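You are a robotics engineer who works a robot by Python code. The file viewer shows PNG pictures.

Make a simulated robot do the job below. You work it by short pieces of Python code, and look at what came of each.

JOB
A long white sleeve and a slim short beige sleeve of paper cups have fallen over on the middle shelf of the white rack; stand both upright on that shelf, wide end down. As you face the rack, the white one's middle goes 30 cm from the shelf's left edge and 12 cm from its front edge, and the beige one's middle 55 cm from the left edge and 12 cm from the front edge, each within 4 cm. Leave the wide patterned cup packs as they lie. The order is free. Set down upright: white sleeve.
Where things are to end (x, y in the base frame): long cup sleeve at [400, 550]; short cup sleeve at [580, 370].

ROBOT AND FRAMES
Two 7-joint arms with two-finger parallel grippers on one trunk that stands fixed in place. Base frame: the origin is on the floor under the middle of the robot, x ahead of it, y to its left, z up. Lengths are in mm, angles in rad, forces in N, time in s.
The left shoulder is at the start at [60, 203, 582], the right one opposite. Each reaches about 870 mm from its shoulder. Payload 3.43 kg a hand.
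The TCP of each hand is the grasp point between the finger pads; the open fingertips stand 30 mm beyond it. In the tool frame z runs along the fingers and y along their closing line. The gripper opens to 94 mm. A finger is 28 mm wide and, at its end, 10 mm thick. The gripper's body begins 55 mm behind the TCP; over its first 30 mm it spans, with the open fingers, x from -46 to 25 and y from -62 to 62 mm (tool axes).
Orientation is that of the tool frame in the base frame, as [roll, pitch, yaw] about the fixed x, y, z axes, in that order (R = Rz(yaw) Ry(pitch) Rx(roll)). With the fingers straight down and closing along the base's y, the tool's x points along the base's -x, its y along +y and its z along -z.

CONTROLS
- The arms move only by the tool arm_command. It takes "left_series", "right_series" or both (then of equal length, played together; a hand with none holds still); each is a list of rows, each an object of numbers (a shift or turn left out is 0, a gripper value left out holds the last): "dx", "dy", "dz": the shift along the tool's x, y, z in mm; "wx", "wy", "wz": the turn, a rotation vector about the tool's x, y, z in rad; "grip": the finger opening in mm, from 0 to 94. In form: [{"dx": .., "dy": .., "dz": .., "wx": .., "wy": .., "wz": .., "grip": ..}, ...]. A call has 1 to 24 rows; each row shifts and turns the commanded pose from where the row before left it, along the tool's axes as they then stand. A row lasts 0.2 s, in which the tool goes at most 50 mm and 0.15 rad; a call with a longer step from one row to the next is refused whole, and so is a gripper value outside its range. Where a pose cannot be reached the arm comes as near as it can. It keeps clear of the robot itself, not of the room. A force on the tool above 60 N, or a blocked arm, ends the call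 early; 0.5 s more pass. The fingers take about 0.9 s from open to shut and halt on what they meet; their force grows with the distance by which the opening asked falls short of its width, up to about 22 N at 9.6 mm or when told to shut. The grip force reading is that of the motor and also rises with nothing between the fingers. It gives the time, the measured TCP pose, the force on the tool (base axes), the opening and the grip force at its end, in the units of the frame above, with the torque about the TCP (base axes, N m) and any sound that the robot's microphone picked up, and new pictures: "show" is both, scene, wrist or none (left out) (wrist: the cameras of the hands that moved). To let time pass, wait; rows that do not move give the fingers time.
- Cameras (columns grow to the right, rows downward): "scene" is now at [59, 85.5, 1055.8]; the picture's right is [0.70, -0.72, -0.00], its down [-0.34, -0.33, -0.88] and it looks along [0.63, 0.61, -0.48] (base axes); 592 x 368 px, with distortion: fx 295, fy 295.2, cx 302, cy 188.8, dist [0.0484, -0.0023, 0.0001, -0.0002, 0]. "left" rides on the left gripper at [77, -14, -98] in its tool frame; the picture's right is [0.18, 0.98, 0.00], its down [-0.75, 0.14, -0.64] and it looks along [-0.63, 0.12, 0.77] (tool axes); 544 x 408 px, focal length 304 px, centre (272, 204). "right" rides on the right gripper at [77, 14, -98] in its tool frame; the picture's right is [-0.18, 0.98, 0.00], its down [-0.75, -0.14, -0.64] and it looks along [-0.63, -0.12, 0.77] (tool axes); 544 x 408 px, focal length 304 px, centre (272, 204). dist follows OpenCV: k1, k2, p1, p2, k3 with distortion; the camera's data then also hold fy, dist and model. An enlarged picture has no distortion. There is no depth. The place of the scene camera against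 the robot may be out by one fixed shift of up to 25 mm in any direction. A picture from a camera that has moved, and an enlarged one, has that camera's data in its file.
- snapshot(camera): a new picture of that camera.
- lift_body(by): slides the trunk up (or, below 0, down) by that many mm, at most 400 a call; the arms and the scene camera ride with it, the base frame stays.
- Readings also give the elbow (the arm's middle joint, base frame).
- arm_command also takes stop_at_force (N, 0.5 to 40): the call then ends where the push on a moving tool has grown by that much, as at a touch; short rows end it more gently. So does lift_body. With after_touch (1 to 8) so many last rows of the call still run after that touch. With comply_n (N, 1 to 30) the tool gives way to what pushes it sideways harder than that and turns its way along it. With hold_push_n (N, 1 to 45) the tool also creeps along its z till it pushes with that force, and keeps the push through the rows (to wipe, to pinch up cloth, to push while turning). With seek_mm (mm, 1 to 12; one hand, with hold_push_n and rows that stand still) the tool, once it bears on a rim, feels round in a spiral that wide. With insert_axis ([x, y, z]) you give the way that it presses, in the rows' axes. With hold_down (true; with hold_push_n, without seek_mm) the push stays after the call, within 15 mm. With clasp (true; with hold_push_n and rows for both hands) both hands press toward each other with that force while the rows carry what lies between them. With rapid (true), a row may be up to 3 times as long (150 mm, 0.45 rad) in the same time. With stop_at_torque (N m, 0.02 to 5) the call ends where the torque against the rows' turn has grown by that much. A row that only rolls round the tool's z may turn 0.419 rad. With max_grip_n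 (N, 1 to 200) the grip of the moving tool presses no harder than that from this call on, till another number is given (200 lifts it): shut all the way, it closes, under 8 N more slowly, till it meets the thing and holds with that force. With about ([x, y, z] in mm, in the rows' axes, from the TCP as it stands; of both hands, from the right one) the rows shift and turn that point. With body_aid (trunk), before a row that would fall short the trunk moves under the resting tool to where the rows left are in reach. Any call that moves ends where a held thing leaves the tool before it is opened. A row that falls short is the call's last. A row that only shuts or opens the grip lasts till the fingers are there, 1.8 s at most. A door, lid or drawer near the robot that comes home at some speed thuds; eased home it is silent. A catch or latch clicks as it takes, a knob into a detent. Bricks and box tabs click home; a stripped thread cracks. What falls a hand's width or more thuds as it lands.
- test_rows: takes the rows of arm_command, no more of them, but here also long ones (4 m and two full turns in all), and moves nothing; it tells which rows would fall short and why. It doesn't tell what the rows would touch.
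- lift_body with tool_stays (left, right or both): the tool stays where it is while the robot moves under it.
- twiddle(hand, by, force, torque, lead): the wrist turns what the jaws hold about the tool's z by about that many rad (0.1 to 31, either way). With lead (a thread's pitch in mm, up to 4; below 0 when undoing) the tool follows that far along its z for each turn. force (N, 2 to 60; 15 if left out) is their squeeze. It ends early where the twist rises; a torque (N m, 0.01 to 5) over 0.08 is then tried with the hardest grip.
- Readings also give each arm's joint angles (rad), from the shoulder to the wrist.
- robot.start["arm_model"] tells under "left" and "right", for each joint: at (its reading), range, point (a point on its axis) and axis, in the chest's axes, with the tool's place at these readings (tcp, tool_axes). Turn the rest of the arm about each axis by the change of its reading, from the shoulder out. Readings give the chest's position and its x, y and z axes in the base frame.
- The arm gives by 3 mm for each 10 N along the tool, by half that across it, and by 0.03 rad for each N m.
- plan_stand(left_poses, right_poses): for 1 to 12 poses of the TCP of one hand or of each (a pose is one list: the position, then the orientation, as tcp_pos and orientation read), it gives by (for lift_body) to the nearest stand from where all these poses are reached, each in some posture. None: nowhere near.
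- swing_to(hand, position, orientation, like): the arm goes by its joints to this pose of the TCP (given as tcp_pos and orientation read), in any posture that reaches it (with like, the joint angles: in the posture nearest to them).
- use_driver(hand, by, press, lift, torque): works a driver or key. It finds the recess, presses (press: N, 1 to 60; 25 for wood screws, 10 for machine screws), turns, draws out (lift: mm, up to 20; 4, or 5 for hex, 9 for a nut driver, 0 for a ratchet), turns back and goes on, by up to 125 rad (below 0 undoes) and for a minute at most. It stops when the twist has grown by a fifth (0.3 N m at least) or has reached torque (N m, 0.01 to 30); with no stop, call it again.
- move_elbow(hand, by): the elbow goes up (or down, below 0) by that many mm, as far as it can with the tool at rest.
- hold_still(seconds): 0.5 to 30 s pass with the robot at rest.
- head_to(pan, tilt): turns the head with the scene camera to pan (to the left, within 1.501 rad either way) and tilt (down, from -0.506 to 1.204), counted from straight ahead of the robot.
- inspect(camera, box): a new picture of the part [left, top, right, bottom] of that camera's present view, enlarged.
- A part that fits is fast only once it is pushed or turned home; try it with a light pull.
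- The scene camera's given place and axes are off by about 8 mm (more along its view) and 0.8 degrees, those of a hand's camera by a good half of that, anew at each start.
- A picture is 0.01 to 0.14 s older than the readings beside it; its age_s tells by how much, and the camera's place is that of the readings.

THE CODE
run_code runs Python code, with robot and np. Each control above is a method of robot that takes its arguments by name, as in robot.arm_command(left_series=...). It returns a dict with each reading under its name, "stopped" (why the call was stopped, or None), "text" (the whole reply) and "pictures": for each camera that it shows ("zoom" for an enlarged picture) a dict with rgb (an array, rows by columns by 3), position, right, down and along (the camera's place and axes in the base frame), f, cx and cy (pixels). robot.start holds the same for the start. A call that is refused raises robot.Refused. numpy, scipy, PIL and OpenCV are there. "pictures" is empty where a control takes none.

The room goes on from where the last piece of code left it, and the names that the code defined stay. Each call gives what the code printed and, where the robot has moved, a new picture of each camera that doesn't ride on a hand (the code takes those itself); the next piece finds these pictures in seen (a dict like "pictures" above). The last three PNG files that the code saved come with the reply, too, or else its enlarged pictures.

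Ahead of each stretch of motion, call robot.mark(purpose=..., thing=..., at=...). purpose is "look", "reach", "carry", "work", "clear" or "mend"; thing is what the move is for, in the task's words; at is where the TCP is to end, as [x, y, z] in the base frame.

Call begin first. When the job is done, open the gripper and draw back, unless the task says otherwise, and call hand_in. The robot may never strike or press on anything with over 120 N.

Request:
begin()

```text
The code runs in /workdir/runs/start0.
clock: 0.0
left_tcp_pos: [151.3, 474.6, 856.9]
left_orientation: [-3.14, -0.004, 3.141]
left_force: [0.6, -0.5, -0.1]
left_torque: [0.0, -0.01, -0.03]
left_grip_width: 93.9
left_finger_force: 0.1
left_joint angles: [1.354, -0.449, 0.202, 1.365, -0.054, 1.892, -1.182]
left_elbow: [41.5, 207.5, 927.1]
right_tcp_pos: [424.7, -203.4, 857.1]
right_orientation: [-3.141, -0.002, -3.141]
right_force: [-0.8, 1.0, 0.7]
right_torque: [0.03, 0.04, 0.01]
right_grip_width: 94.3
right_finger_force: 0.0
right_joint angles: [-0.101, 0.218, 0.438, 1.082, -0.433, 2.011, 0.382]
right_elbow: [163.4, -288.5, 895.0]
trunk travel left (down, up): [-137.0, 113.0]
chest position: [0.6, 0.6, 580.3]
chest axes: [[1.0, 0.0, -0.0013], [0.0, 1.0, -0.0003], [0.0013, 0.0003, 1.0]]
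head pan, tilt: [0.771, 0.497]
at 0 s; pictures: scene
```

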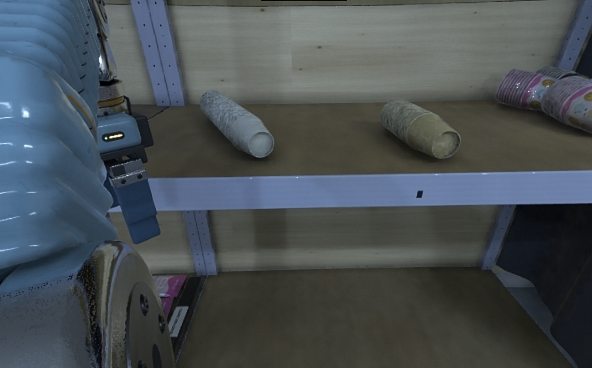

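```python
import json
s=robot.start
print({k:v for k,v in s.items() if k not in('pictures','text')})
p=s['pictures']['scene']
print({k:v for k,v in p.items() if k!='rgb'})
from PIL import Image
def save(p,name,sc=1):
    im=Image.fromarray(p['rgb'].astype(np.uint8))
    if sc!=1: im=im.resize((int(im.width*sc),int(im.height*sc)),Image.LANCZOS)
    im.save(name)
save(p,'s0.png',2)
l=robot.snapshot(camera='left'); r=robot.snapshot(camera='right')
print(l.keys())
save(l['pictures']['left'],'l0.png',2);save(r['pictures']['right'],'r0.png',2)
print({k:v for k,v in l['pictures']['left'].items() if k!='rgb'})
print({k:v for k,v in r['pictures']['right'].items() if k!='rgb'})
```

```text
{'stopped': None, 'clock': 0.0, 'left_tcp_pos': [151.3, 474.6, 856.9], 'left_orientation': [-3.14, -0.004, 3.141], 'left_force': [0.6, -0.5, -0.1], 'left_torque': [0.0, -0.01, -0.03], 'left_grip_width': 93.9, 'left_finger_force': 0.1, 'left_joint angles': [1.354, -0.449, 0.202, 1.365, -0.054, 1.892, -1.182], 'left_elbow': [41.5, 207.5, 927.1], 'right_tcp_pos': [424.7, -203.4, 857.1], 'right_orientation': [-3.141, -0.002, -3.141], 'right_force': [-0.8, 1.0, 0.7], 'right_torque': [0.03, 0.04, 0.01], 'right_grip_width': 94.3, 'right_finger_force': 0.0, 'right_joint angles': [-0.101, 0.218, 0.438, 1.082, -0.433, 2.011, 0.382], 'right_elbow': [163.4, -288.5, 895.0], 'trunk travel left (down, up)': [-137.0, 113.0], 'chest position': [0.6, 0.6, 580.3], 'chest axes': [[1.0, 0.0, -0.0013], [0.0, 1.0, -0.0003], [0.0013, 0.0003, 1.0]], 'head pan, tilt': [0.771, 0.497], 'arm_model': {'left': {'at': [1.35455, -0.44768, 0.20333, 1.36502, -0.05376, 1.89281, -1.18194], 'range': [[-2.25147, 2.25147], [-1.46608, 2.05949], [-2.56563, 2.56563], [0.03491, 2.56563], [-2.86234, 2.86234], [-2.00713, 2.00713], [-3.00197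, 3.00197]], 'point': [[59.4, 147.2, -150.9], [59.2, 202.6, 1.2], [49.5, 193.5, 103.3], [41.0, 205.7, 345.8], [71.2, 284.7, 412.7], [148.6, 473.7, 481.2], [148.7, 473.8, 411.2]], 'axis': [[-0.0012, 0.3426, 0.9395], [-0.9766, 0.2016, -0.0748], [0.0942, 0.0884, -0.9916], [-0.9175, 0.3944, -0.052], [-0.3591, -0.8773, -0.3183], [-0.9253, 0.3792, -0.0011], [-0.0017, -0.0014, 1.0]], 'slides': [False, False, False, False, False, False, False], 'tcp': [148.9, 474.0, 276.2], 'tool_axes': [[-1.0, 0.0, -0.0017], [0.0, 1.0, 0.0014], [0.0017, 0.0014, -1.0]]}, 'right': {'at': [-0.10175, 0.21852, 0.43843, 1.08263, -0.43371, 2.0101, 0.38275], 'range': [[-2.25147, 2.25147], [-1.46608, 2.05949], [-2.56563, 2.56563], [0.03491, 2.56563], [-2.86234, 2.86234], [-2.00713, 2.00713], [-3.00197, 3.00197]], 'point': [[59.4, -147.4, -151.0], [59.2, -203.0, 1.1], [81.3, -235.4, 96.3], [163.4, -290.8, 318.2], [241.0, -276.2, 391.4], [421.8, -203.6, 483.4], [421.9, -203.5, 413.4]], 'axis': [[0.0012, 0.3432, -0.9393], [-0.1021, 0.9344, 0.3413], [0.2144, -0.3143, 0.9248], [-0.5048, 0.7749, 0.3804], [0.8391, 0.337, 0.4271], [-0.3729, 0.9279, 0.0006], [0.0015, 0.0012, -1.0]], 'slides': [False, False, False, False, False, False, False], 'tcp': [422.1, -203.4, 278.4], 'tool_axes': [[-1.0, 0.0007, -0.0015], [0.0007, 1.0, 0.0012], [0.0015, 0.0012, -1.0]]}}}
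{'position': array([  59. ,   85.5, 1055.8]), 'right': array([ 6.974e-01, -7.167e-01, -7.000e-04]), 'down': array([-0.3429, -0.3329, -0.8784]), 'along': array([ 0.6293,  0.6128, -0.4779]), 'f': 295.0, 'cx': 302.0, 'cy': 188.8, 'fy': 295.2, 'dist': array([ 0.0484, -0.0023,  0.0001, -0.0002,  0.    ]), 'model': 'radial', 'age_s': 0.139}
dict_keys(['stopped', 'text', 'taken', 'pictures'])
{'position': array([ 73.4, 460.9, 952.4]), 'right': array([-1.832e-01,  9.831e-01,  6.000e-04]), 'down': array([0.7541, 0.1401, 0.6416]), 'along': array([ 0.6307,  0.1181, -0.767 ]), 'f': 304.4, 'cx': 272.0, 'cy': 204.0, 'age_s': 0.117}
{'position': array([ 347.7, -188.6,  954.6]), 'right': array([1.848e-01, 9.828e-01, 5.000e-04]), 'down': array([ 0.7536, -0.142 ,  0.6418]), 'along': array([ 0.6308, -0.1183, -0.7668]), 'f': 304.4, 'cx': 272.0, 'cy': 204.0, 'age_s': 0.128}
at 0 s; pictures: s0.png, l0.png, r0.png
```

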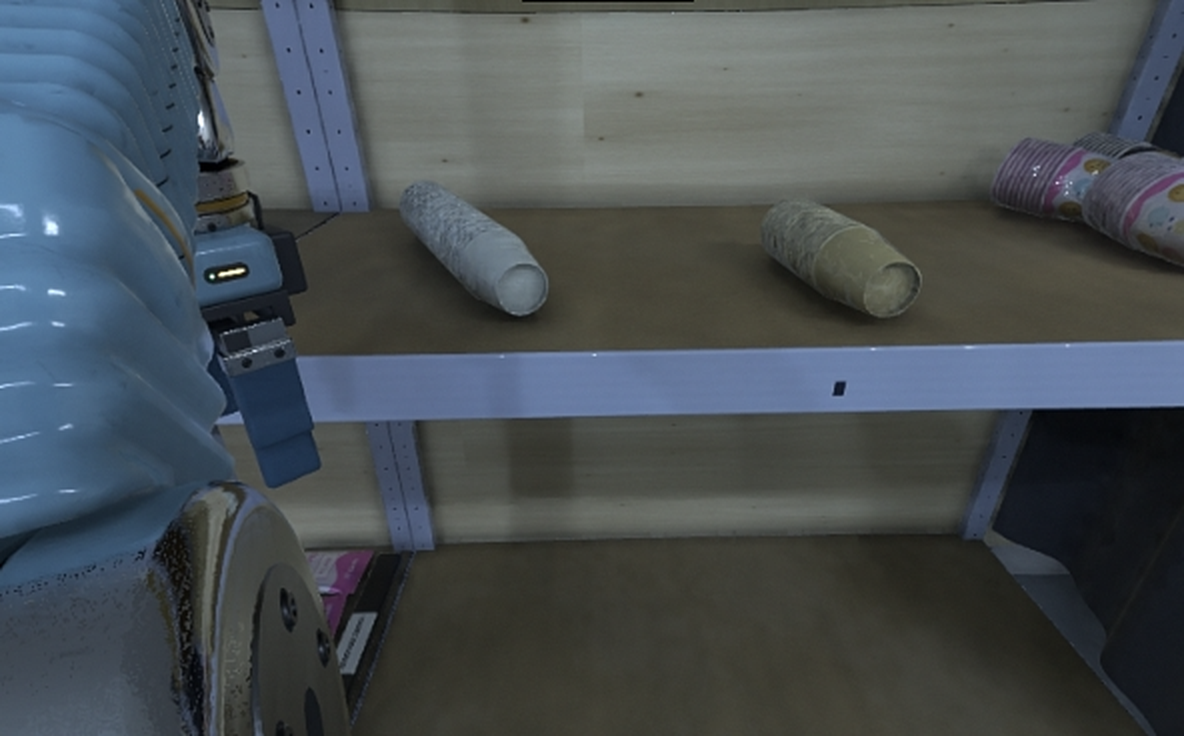

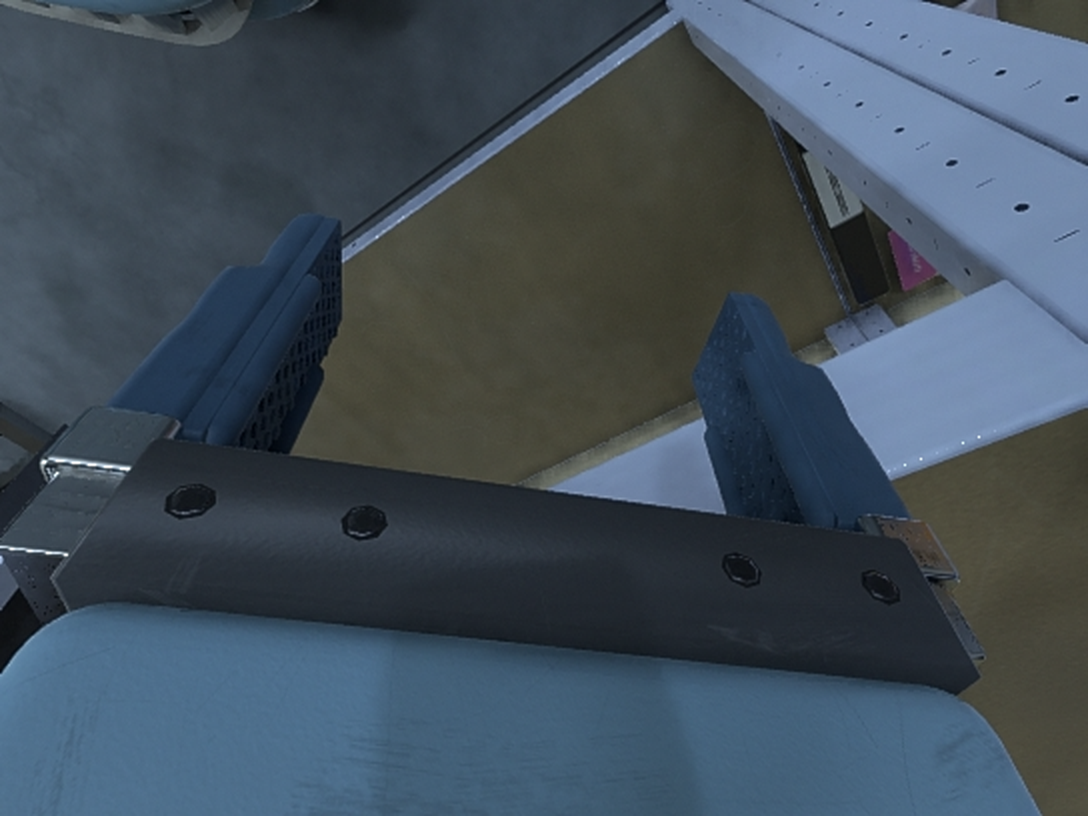

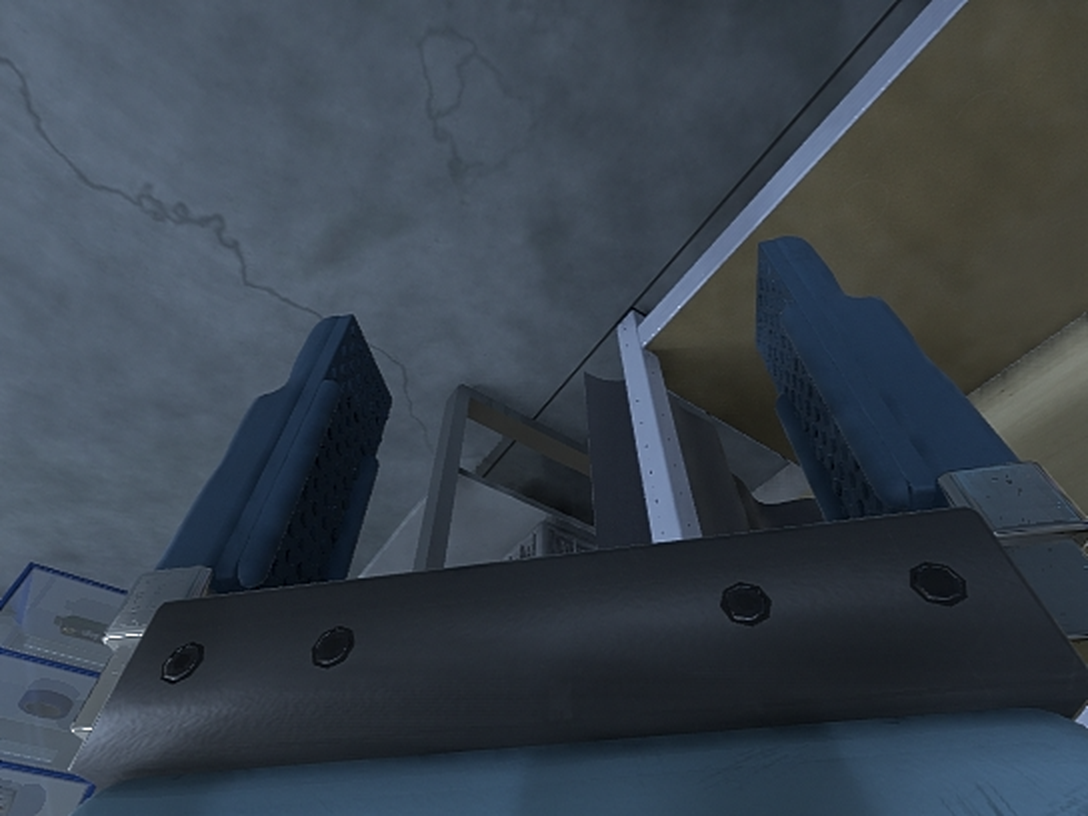

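```python
S0=s['pictures']['scene']; L0=l['pictures']['left']; R0=r['pictures']['right']
z1=robot.inspect(camera='scene',box=[180,75,300,175])['pictures']['zoom']
z2=robot.inspect(camera='scene',box=[360,80,480,180])['pictures']['zoom']
z3=robot.inspect(camera='scene',box=[100,0,400,120])['pictures']['zoom']
for z in(z1,z2,z3): print({k:v for k,v in z.items() if k!='rgb'},z['rgb'].shape)
save(z1,'z1.png');save(z2,'z2.png');save(z3,'z3.png')
```

```text
{'position': array([  59. ,   85.5, 1055.8]), 'right': array([ 6.974e-01, -7.167e-01, -7.000e-04]), 'down': array([-0.3429, -0.3329, -0.8784]), 'along': array([ 0.6293,  0.6128, -0.4779]), 'f': 1109.5, 'cx': 527.2, 'cy': 424.8, 'age_s': 0.139} (373, 592, 3)
{'position': array([  59. ,   85.5, 1055.8]), 'right': array([ 6.974e-01, -7.167e-01, -7.000e-04]), 'down': array([-0.3429, -0.3329, -0.8784]), 'along': array([ 0.6293,  0.6128, -0.4779]), 'f': 1110.4, 'cx': -141.9, 'cy': 405.9, 'age_s': 0.139} (373, 592, 3)
{'position': array([  59. ,   85.5, 1055.8]), 'right': array([ 6.974e-01, -7.167e-01, -7.000e-04]), 'down': array([-0.3429, -0.3329, -0.8784]), 'along': array([ 0.6293,  0.6128, -0.4779]), 'f': 593.0, 'cx': 396.4, 'cy': 371.9, 'age_s': 0.139} (373, 592, 3)
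at 0 s; pictures: z1.png, z2.png, z3.png
```

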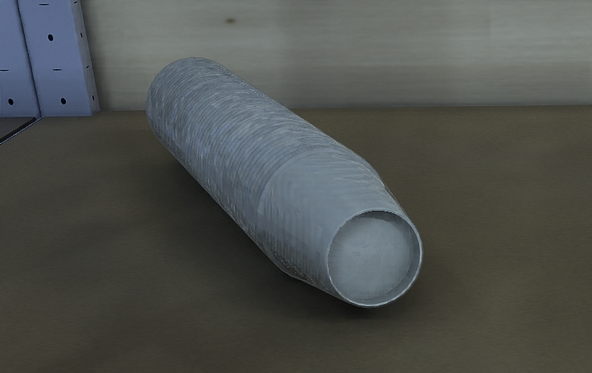

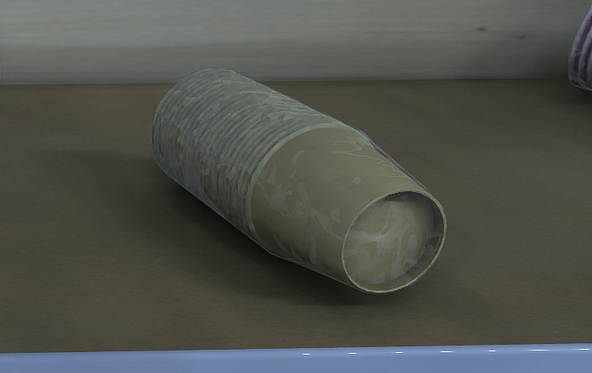

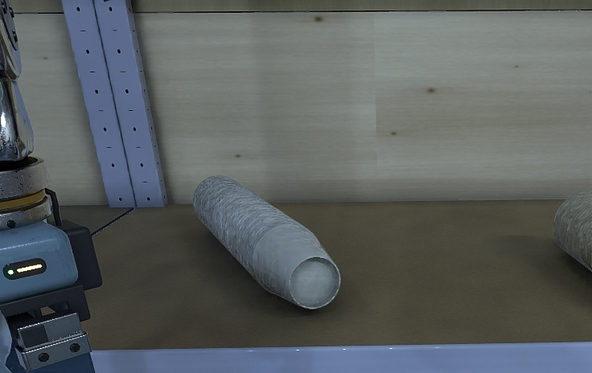

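```python
robot.mark(purpose='look',thing='headroom over the middle shelf',at=[151.3,474.6,856.9])
h=robot.head_to(pan=0.771,tilt=0.08)
S1=h['pictures']['scene']; print(h['text']); print({k:v for k,v in S1.items() if k!='rgb'})
save(S1,'s1.png',2)
```

```text
clock: 1.3
left_tcp_pos: [151.5, 474.1, 856.6]
left_orientation: [-3.14, -0.004, 3.141]
left_force: [-0.1, -0.1, -0.5]
left_torque: [-0.02, -0.04, 0.01]
left_grip_width: 93.9
left_finger_force: 0.0
left_joint angles: [1.354, -0.449, 0.204, 1.367, -0.054, 1.892, -1.182]
left_elbow: [41.5, 207.5, 927.1]
right_tcp_pos: [424.9, -203.8, 856.7]
right_orientation: [-3.141, -0.002, -3.141]
right_force: [-0.7, 0.0, -0.5]
right_torque: [0.0, 0.0, 0.0]
right_grip_width: 94.3
right_finger_force: 0.0
right_joint angles: [-0.101, 0.218, 0.438, 1.084, -0.433, 2.011, 0.382]
right_elbow: [163.4, -288.5, 895.0]
trunk travel left (down, up): [-137.0, 113.0]
chest position: [0.6, 0.6, 580.3]
chest axes: [[1.0, 0.0, -0.0013], [0.0, 1.0, -0.0003], [0.0013, 0.0003, 1.0]]
head pan, tilt: [0.771, 0.079]
{'position': array([  62.5,   88.9, 1108.7]), 'right': array([ 6.974e-01, -7.167e-01, -7.000e-04]), 'down': array([-0.0576, -0.0551, -0.9968]), 'along': array([ 0.7143,  0.6952, -0.0798]), 'f': 295.0, 'cx': 302.0, 'cy': 188.8, 'fy': 295.2, 'dist': array([ 0.0484, -0.0023,  0.0001, -0.0002,  0.    ]), 'model': 'radial', 'age_s': 0.113}
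at 1 s; pictures: scene, s1.png
```

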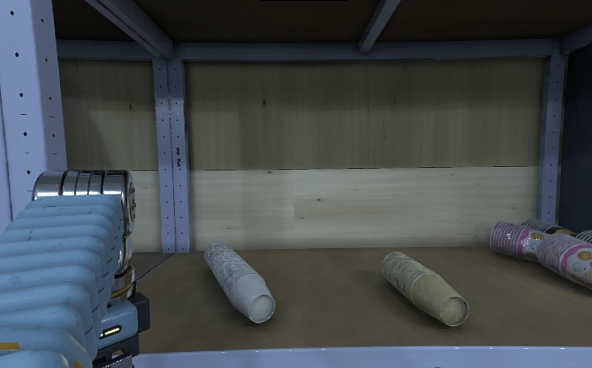

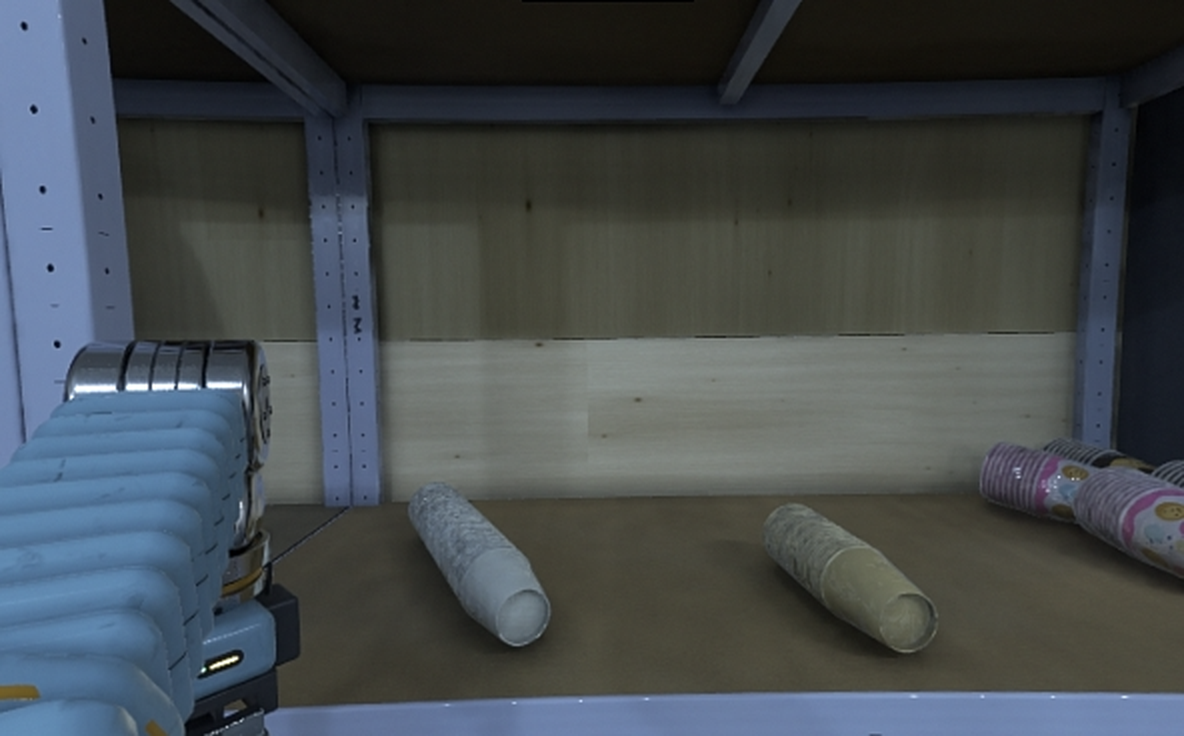

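```python
import cv2
from scipy.spatial.transform import Rotation as Rot
def ray(p,u,v):
    fx=p['f'];fy=p.get('fy',fx)
    if 'dist' in p and p['dist'] is not None:
        K=np.array([[fx,0,p['cx']],[0,fy,p['cy']],[0,0,1.]])
        x,y=cv2.undistortPoints(np.array([[[u,v]]],float),K,np.array(p['dist'],float))[0,0]
    else: x=(u-p['cx'])/fx;y=(v-p['cy'])/fy
    d=np.array(p['along'])+x*np.array(p['right'])+y*np.array(p['down'])
    return np.array(p['position'],float),d/np.linalg.norm(d)
def proj(p,X):
    X=np.atleast_2d(np.array(X,float))-p['position']
    c=np.stack([X@p['right'],X@p['down'],X@p['along']],1)
    x=c[:,0]/c[:,2];y=c[:,1]/c[:,2]
    if 'dist' in p:
        k1,k2,p1,p2,k3=p['dist'];r2=x*x+y*y;f=1+k1*r2+k2*r2*r2+k3*r2**3
        x,y=x*f+2*p1*x*y+p2*(r2+2*x*x),y*f+p1*(r2+2*y*y)+2*p2*x*y
    return np.stack([p['f']*x+p['cx'],p.get('fy',p['f'])*y+p['cy']],1)
def onz(p,u,v,z):
    o,d=ray(p,u,v);return o+d*(z-o[2])/d[2]
def tri(*obs):
    A=np.zeros((3,3));b=np.zeros(3)
    for p,u,v in obs:
        o,d=ray(p,u,v);M=np.eye(3)-np.outer(d,d);A+=M;b+=M@o
    X=np.linalg.solve(A,b)
    return X,[ (proj(p,X)[0]-[u,v]).round(1) for p,u,v in obs]
for z in (820,830,835,840,850):
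    print(z)
    for p,pts in ((S0,[(150,178),(300,175.5),(590,170)]),(S1,[(140,353.5),(300,348),(590,346)]),(L0,[(446,239),(543,202)])):
        P=np.array([onz(p,u,v,z) for u,v in pts]); print(P[:,:2].round(0).tolist(),((P[:,0]+P[:,1])/2**.5).round(1))
print(tri((S0,261,144.5),(S1,261.5,308.5)))
print(tri((S0,446,145),(S1,454.5,311.5)))
print(tri((S0,319.5,47),(S1,319,199.5)))
print(tri((S0,170,106),(S1,175,253)))
z1b=robot.inspect(camera='scene',box=[180,235,300,330])['pictures']['zoom']
z2b=robot.inspect(camera='scene',box=[365,240,485,335])['pictures']['zoom']
save(z1b,'z1.png',2);save(z2b,'z2.png',2)
```

```text
820
[[211.0, 609.0], [403.0, 426.0], [783.0, 64.0]] [579.6 586.3 598.9]
[[207.0, 577.0], [384.0, 406.0], [720.0, 90.0]] [554.  558.7 572.4]
[[190.0, 594.0], [153.0, 631.0]] [554.7 554.6]
830
[[204.0, 587.0], [389.0, 411.0], [753.0, 65.0]] [559.3 565.8 577.9]
[[202.0, 560.0], [373.0, 395.0], [697.0, 90.0]] [538.5 543.  556.3]
[[182.0, 584.0], [147.0, 619.0]] [541.3 541.2]
835
[[201.0, 576.0], [381.0, 404.0], [737.0, 65.0]] [549.2 555.5 567.3]
[[199.0, 551.0], [367.0, 390.0], [686.0, 90.0]] [530.8 535.2 548.3]
[[177.0, 579.0], [144.0, 612.0]] [534.6 534.5]
840
[[198.0, 564.0], [374.0, 397.0], [722.0, 66.0]] [539.1 545.2 556.8]
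[[197.0, 543.0], [362.0, 384.0], [674.0, 90.0]] [523.  527.4 540.2]
[[173.0, 574.0], [141.0, 606.0]] [527.9 527.9]
850
[[191.0, 542.0], [360.0, 383.0], [691.0, 66.0]] [518.8 524.7 535.7]
[[192.0, 526.0], [350.0, 373.0], [652.0, 90.0]] [507.6 511.7 524.1]
[[164.0, 564.0], [135.0, 593.0]] [514.6 514.5]
(array([313.55061136, 415.51358134, 905.54150641]), [array([ 0.9, -0.1]), array([-1. ,  0.1])])
(array([498.92328551, 220.23092776, 904.94822518]), [array([1.5, 0. ]), array([-1.6, -0.1])])
(array([ 707.57421348,  650.34844952, 1008.93607693]), [array([ 0.7, -0.1]), array([-0.7,  0.1])])
(array([386.10816565, 883.44959812, 872.61692097]), [array([ 0.7, -0.1]), array([-0.8,  0.1])])
at 1 s; pictures: z1.png, z2.png
```

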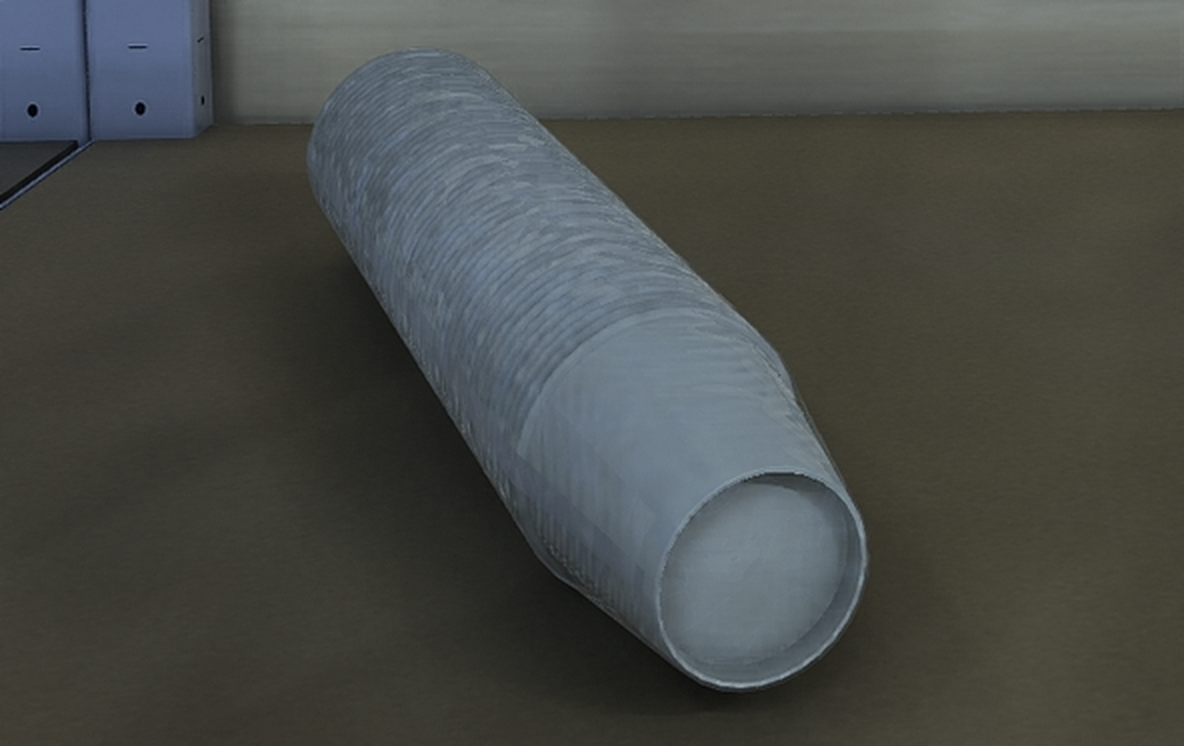

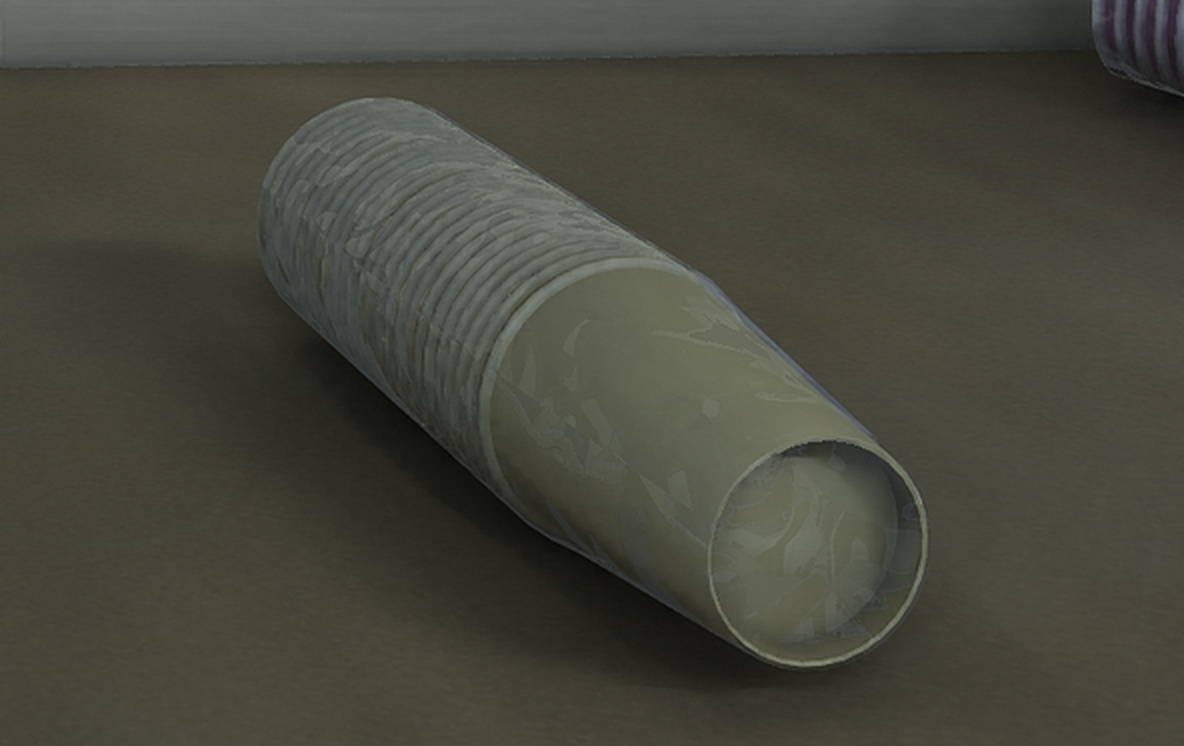

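```python
zl1=robot.inspect(camera='left',box=[270,0,450,135])['pictures']['zoom']
zl2=robot.inspect(camera='left',box=[364,120,544,255])['pictures']['zoom']
zr1=robot.inspect(camera='right',box=[270,110,390,200])['pictures']['zoom']
save(zl1,'a.png',2);save(zl2,'b.png',2);save(zr1,'c.png',2)
for z in (0,50,100,150,200,300):
    print(z,[onz(L0,*q,z)[:2].round(0) for q in((173,129),(340,10))],[onz(R0,*q,z)[:2].round(0) for q in((323,173),(484,0),(316,156))],[onz(S0,*q,z)[:2].round(0) for q in((217,272),(482,268))])
```

```text
0 [array([593., 218.]), array([162., 662.])] [array([1019., -119.]), array([551., 339.]), array([ 940., -138.])] [array([ 547., 1143.]), array([1483.,  229.])]
50 [array([565., 231.]), array([157., 652.])] [array([ 984., -122.]), array([540., 311.]), array([ 909., -140.])] [array([ 524., 1093.]), array([1415.,  222.])]
100 [array([538., 243.]), array([153., 641.])] [array([ 949., -126.]), array([529., 284.]), array([ 878., -143.])] [array([ 500., 1043.]), array([1348.,  216.])]
150 [array([511., 256.]), array([148., 630.])] [array([ 913., -130.]), array([519., 256.]), array([ 847., -146.])] [array([477., 993.]), array([1280.,  209.])]
200 [array([484., 269.]), array([143., 620.])] [array([ 878., -133.]), array([508., 228.]), array([ 816., -148.])] [array([454., 943.]), array([1213.,  202.])]
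300 [array([429., 294.]), array([134., 599.])] [array([ 808., -141.]), array([487., 173.]), array([ 754., -154.])] [array([408., 843.]), array([1078.,  188.])]
at 1 s; pictures: a.png, b.png, c.png
```

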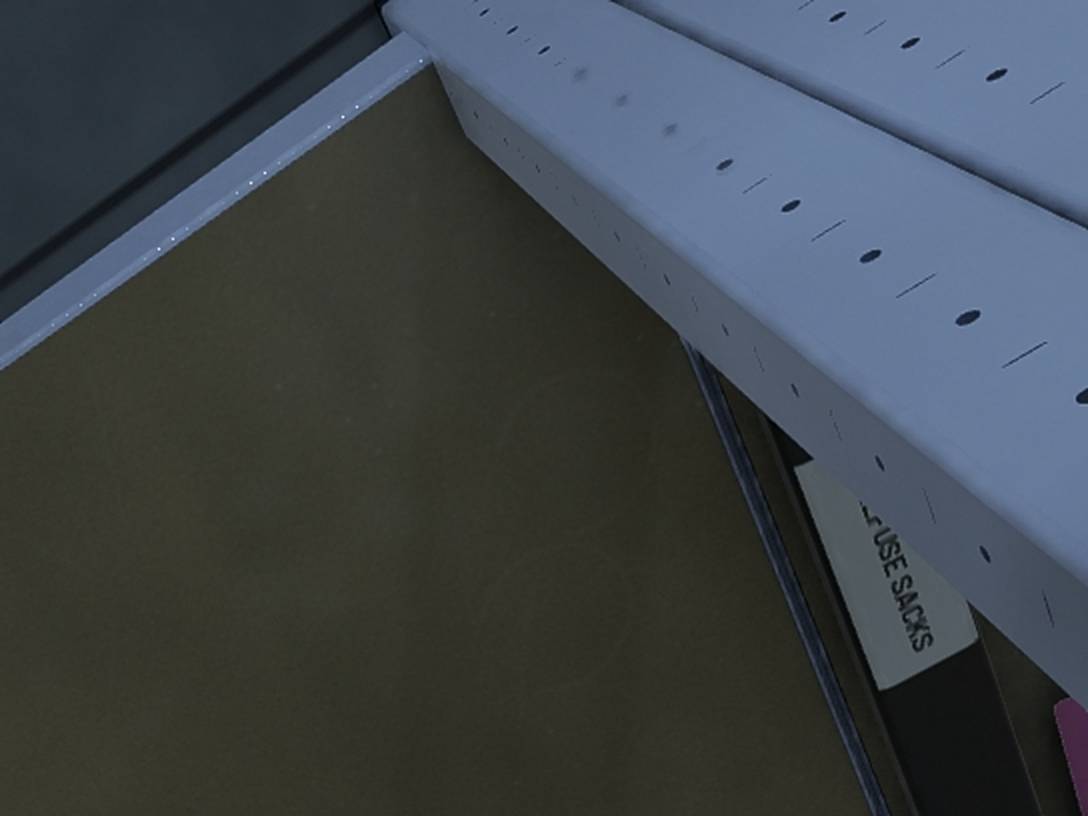

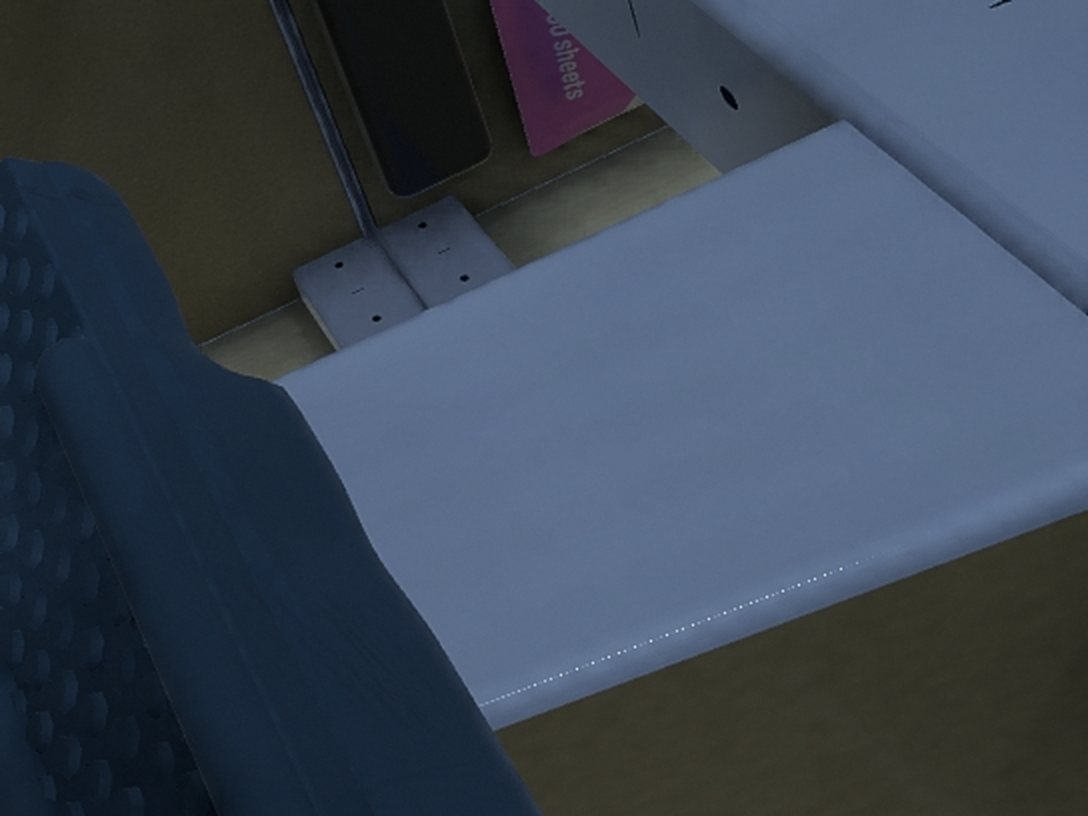

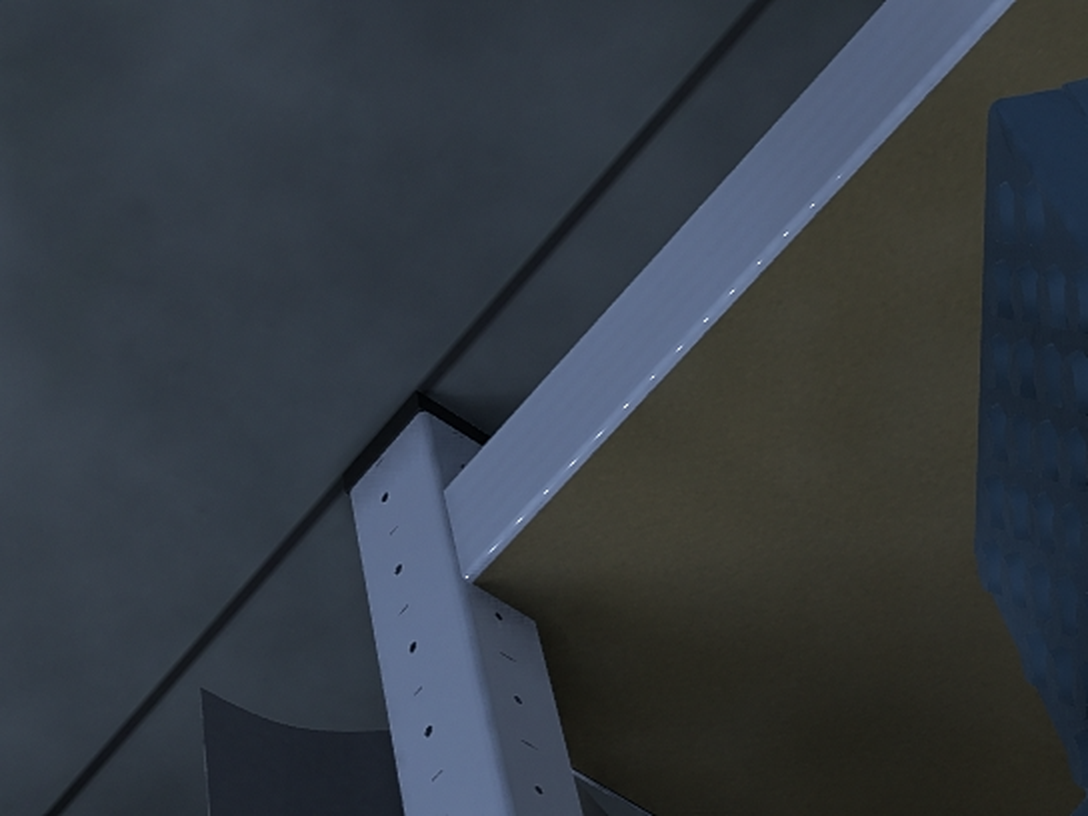

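```python
print(proj(S0,[[151.3-14,417.6,826.9],[151.3+14,417.6,826.9]])*2)
za=robot.inspect(camera='scene',box=[0,0,200,125])['pictures']['zoom']
zb=robot.inspect(camera='scene',box=[432,190,592,368])['pictures']['zoom']
save(za,'a.png',2);save(zb,'b.png',2)
im=Image.fromarray(S0['rgb']); 
W=Image.new('RGB',(1200,720))
W.paste(im.crop((110,165,230,285)).resize((720,720),Image.BICUBIC),(0,0))
W.paste(im.crop((460,165,540,285)).resize((480,720),Image.BICUBIC),(720,0))
W.save('c.png')
```

```text
[[301.28578747 482.83897321]
 [347.07619929 462.4952539 ]]
at 1 s; pictures: a.png, b.png, c.png
```

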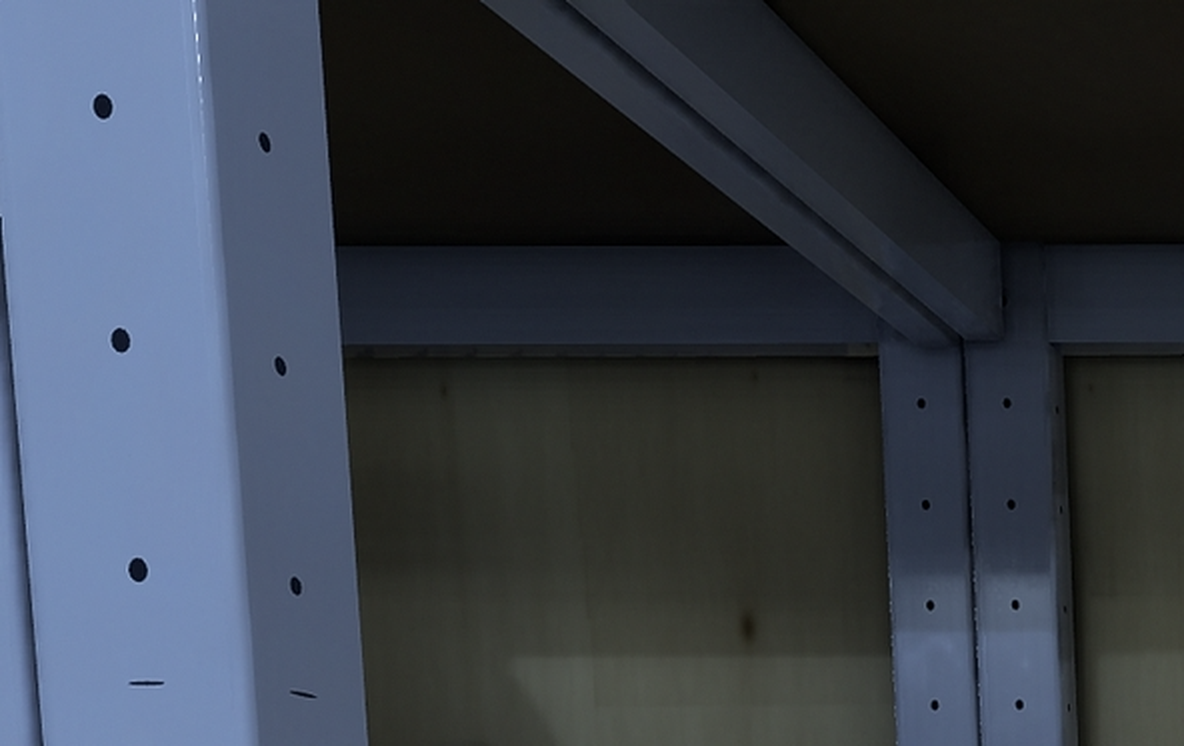

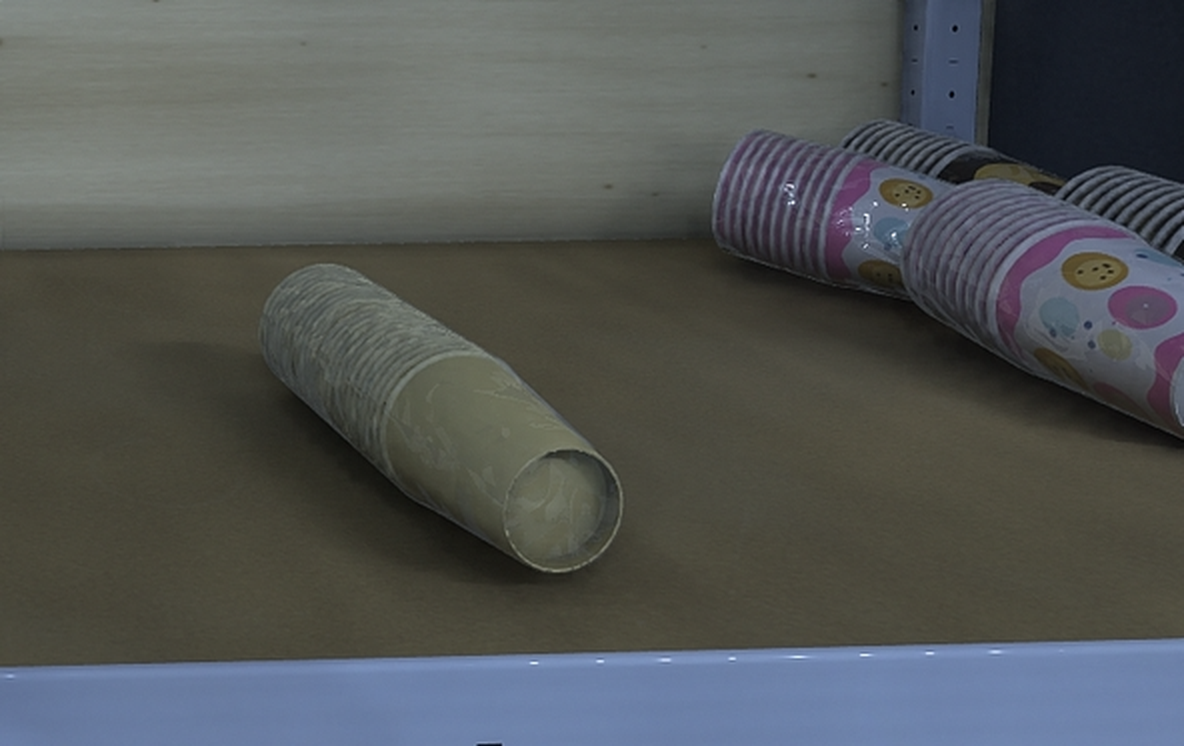

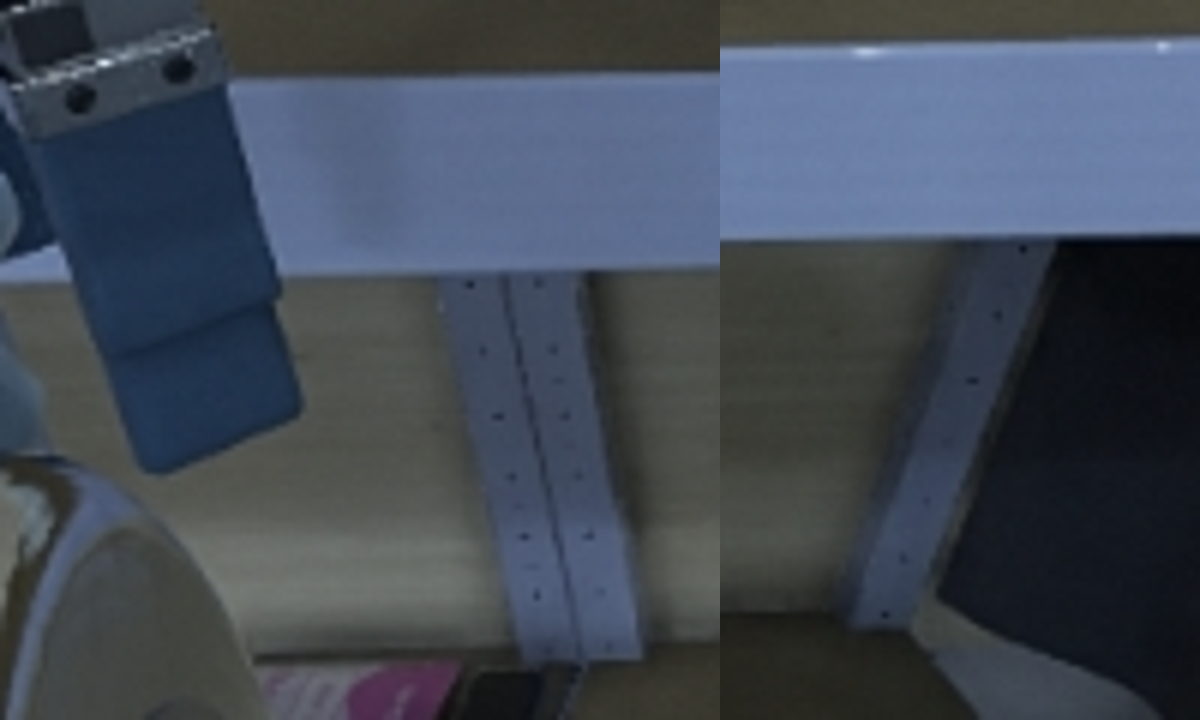

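```python
from scipy.optimize import least_squares
def adj(p,t,w,shift=np.zeros(3)):
    q=dict(p);R=np.stack([p['right'],p['down'],p['along']],1)
    R2=R@Rot.from_rotvec(w).as_matrix()
    q['position']=np.array(p['position'])+R@t+shift;q['right'],q['down'],q['along']=R2.T
    return q
names='ox oy yaw W zb hb zm D pw pd zt lip'.split()
x0=np.array([150,630,0.785,1090,130,60,830,450,45,45,1400,3]+[0]*21,float)
def unpack(x):
    g=dict(zip(names,x[:12]));c=x[12:]
    cs=lambda p:adj(p,c[0:3],c[3:6],c[6:9]);cl=lambda p:adj(p,c[9:12],c[12:15]);cr=lambda p:adj(p,c[15:18],c[18:21])
    V=np.array([np.cos(g['yaw']),np.sin(g['yaw']),0]);U=np.array([V[1],-V[0],0]);O=np.array([g['ox'],g['oy'],0])
    P=lambda u,v,z:O+u*U+v*V+np.array([0,0,z])
    return g,cs,cl,cr,P,U,V
def res(x,use_t=True):
    g,cs,cl,cr,P,U,V=unpack(x);r=[];Z=np.array([0,0,1.])
    def pt(p,X,uv,sc,sig=0.002): r.extend((proj(p,X)[0]-np.array(uv)/sc)/p['f']/sig)
    def ln(p,X,dv,uv,sc,sig=0.002):
        o,d=ray(p,uv[0]/sc,uv[1]/sc);n=np.cross(X-o,dv);n/=np.linalg.norm(n);r.append(n@d/sig)
    W,zb,hb,zm,D,pw,pd,zt,lip=[g[k] for k in names[3:]]
    a=cl(zl1);b=cl(zl2);c=cr(zr1)
    pt(a,P(0,0,8),(385,10),2,0.004);pt(a,P(0,0,zb-hb),(403,32),2);pt(a,P(0,lip,zb),(433,62),2);pt(a,P(0,pd,zb),(467,138),2)
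    ln(a,P(0,lip,zb),U,(0,370),2);ln(a,P(0,0,zb-hb),U,(0,322),2)
    pt(b,P(0,0,zm-hb),(845,120),2,0.006);ln(b,P(0,0,zm-hb),U,(280,380),2,0.005)
    ln(b,P(0,lip,zm),U,(497,730),2,0.005);ln(b,P(0,lip,zm),U,(1088,511),2,0.005)
    pt(b,P(0,D,zb),(293,271),2);pt(b,P(-pw,D,zb),(372,235),2)
    ln(b,P(0,pd,0),Z,(720,172),2,0.006)
    pt(c,P(W,0,8),(425,412),2,0.004);pt(c,P(W,0,zb-hb),(445,490),2);pt(c,P(W,lip,zb),(472,582),2);pt(c,P(W+pw,0,8),(350,490),2,0.004);pt(c,P(W,pd,zb),(537,622),2)
    a=cs(S0);b=cs(S1);c=cs(za);d=cs(zbb)
    pt(a,[137.3,417.6,826.9],(134.3,244.5),1,0.006);pt(a,[165.3,417.6,826.9],(160.5,234),1,0.006)
    for q in((150,178.2),(230,176.8),(460,172.4),(540,170.8)): ln(a,P(0,lip,zm),U,q,1)
    for q in((160,211.1),(230,209.5),(460,205),(540,204.3)): ln(a,P(0,0,zm-hb),U,q,1)
    pt(a,P(0,D,zb),(216.7,275),1,0.003);pt(a,P(-pw,D,zb),(207,275.3),1,0.003)
    pt(a,P(W,D,zb),(482,269.6),1,0.003);pt(a,P(W+pw,D,zb),(491.5,269.5),1,0.003)
    pt(a,P(-pw,D,zm),(170,106),1,0.003)
    pt(cs(z1),P(-pw,D,zm),(40,117),1);pt(cs(z1b),P(-pw,D,zm),(90,141),2);pt(cs(z1b),P(0,D,zm),(195,138),2)
    for q in((0,667),(1184,638)): ln(d,P(0,lip,zm),U,q,2)
    ln(b,P(0,lip,zm),U,(140,353.7),1,0.003)
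    ln(c,P(0,0,0),Z,(203,0),2,0.004);ln(c,P(0,0,0),Z,(257,740),2,0.004);ln(c,P(0,pd,0),Z,(319,0),2,0.004);ln(c,P(0,pd,0),Z,(368,740),2,0.004)
    ln(c,P(-pw,0,0),Z,(40,740),2,0.004)
    pt(c,P(-pw,D,zt),(962,342),2);ln(c,P(-pw,D,0),Z,(978,740),2)
    ln(d,P(W,D,0),Z,(925,10),2)
    cc=x[12:]
    r.extend(cc/np.array([4,4,7,.008,.008,.008,12,12,12]+[2.5,2.5,4,.005,.005,.005]*2))
    if use_t:
        r.extend((P(300-pw,120,0)[:2]-[400,550])/5);r.extend((P(550-pw,120,0)[:2]-[580,370])/5)
    return np.array(r)
zbb=zb
for ut in (False,True):
    f=least_squares(res,x0,args=(ut,),x_scale='jac');g,cs,cl,cr,P,U,V=unpack(f.x)
    sd=np.sqrt(np.diag(np.linalg.inv(f.jac.T@f.jac)))
    print({k:(round(v,3),round(e,3)) for (k,v),e in zip(g.items(),sd)});print(f.x[12:].round(3),f.cost)
    print(P(300-g['pw'],120,0),P(550-g['pw'],120,0))
print(f.fun.round(1))
```

```text
{'ox': (np.float64(139.372), np.float64(1.926)), 'oy': (np.float64(640.005), np.float64(3.575)), 'yaw': (np.float64(0.79), np.float64(0.003)), 'W': (np.float64(1109.389), np.float64(6.619)), 'zb': (np.float64(130.683), np.float64(4.551)), 'hb': (np.float64(59.047), np.float64(1.258)), 'zm': (np.float64(827.365), np.float64(2.346)), 'D': (np.float64(512.342), np.float64(3.899)), 'pw': (np.float64(43.701), np.float64(1.205)), 'pd': (np.float64(34.861), np.float64(1.458)), 'zt': (np.float64(1416.812), np.float64(5.011)), 'lip': (np.float64(3.347), np.float64(1.369))}
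[-2.4300e-01  2.2700e-01  1.5982e+01  8.0000e-03  7.0000e-03  1.0000e-02
  7.3010e+00  1.0166e+01 -1.5996e+01  3.0990e+00  2.9470e+00 -5.2550e+00
  4.0000e-03  6.0000e-03 -5.0000e-03 -1.0920e+00  1.8500e-01  2.4500e-01
  0.0000e+00 -4.0000e-03  0.0000e+00] 17.7637858652737
[405.88887374 544.82986766   0.        ] [583.46238077 368.85359199   0.        ]
{'ox': (np.float64(138.67), np.float64(1.752)), 'oy': (np.float64(641.298), np.float64(2.611)), 'yaw': (np.float64(0.79), np.float64(0.003)), 'W': (np.float64(1111.121), np.float64(6.146)), 'zb': (np.float64(129.566), np.float64(4.176)), 'hb': (np.float64(59.138), np.float64(1.235)), 'zm': (np.float64(827.331), np.float64(2.15)), 'D': (np.float64(513.803), np.float64(3.543)), 'pw': (np.float64(44.12), np.float64(1.155)), 'pd': (np.float64(35.021), np.float64(1.456)), 'zt': (np.float64(1418.535), np.float64(4.845)), 'lip': (np.float64(3.406), np.float64(1.365))}
[-2.1600e-01 -1.6400e-01  1.6205e+01  8.0000e-03  6.0000e-03  1.0000e-02
  6.8860e+00  9.4340e+00 -1.6090e+01  3.5690e+00  2.6370e+00 -6.1790e+00
  4.0000e-03  7.0000e-03 -5.0000e-03 -1.0820e+00  1.3500e-01  2.6300e-01
  0.0000e+00 -4.0000e-03 -0.0000e+00] 18.87109940097981
[404.88787436 546.41388356   0.        ] [582.45894973 370.43515418   0.        ]
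[-0.9  0.1 -0.1 -0.5 -0.2 -0.7  0.2  0.   0.8  1.1  0.2  0.   0.3  0.6
  0.2 -0.8  0.3  0.5 -1.   0.   0.  -0.7 -0.2  0.  -0.4  0.3  0.5 -0.6
  0.   0.3 -0.  -0.5 -0.  -1.  -0.1 -0.2 -0.5 -0.4 -0.2 -0.3 -0.3  0.5
  0.9  0.  -0.2  0.1 -0.8 -0.2  0.5 -0.2  0.9 -0.1  0.   0.1 -0.8 -0.4
  0.5 -0.1  0.2  0.2 -0.   0.4  0.7  0.2  0.3 -0.7  0.1 -0.  -0.2  0.1
 -0.1 -0.   2.3  1.   0.8  1.2  0.6  0.8 -1.3  1.4  1.1 -1.5  0.8  1.4
 -1.  -0.4  0.1  0.1  0.  -0.8 -0.   1.  -0.7  0.5  0.1]
at 1 s; pictures: none, as the robot has not moved
```

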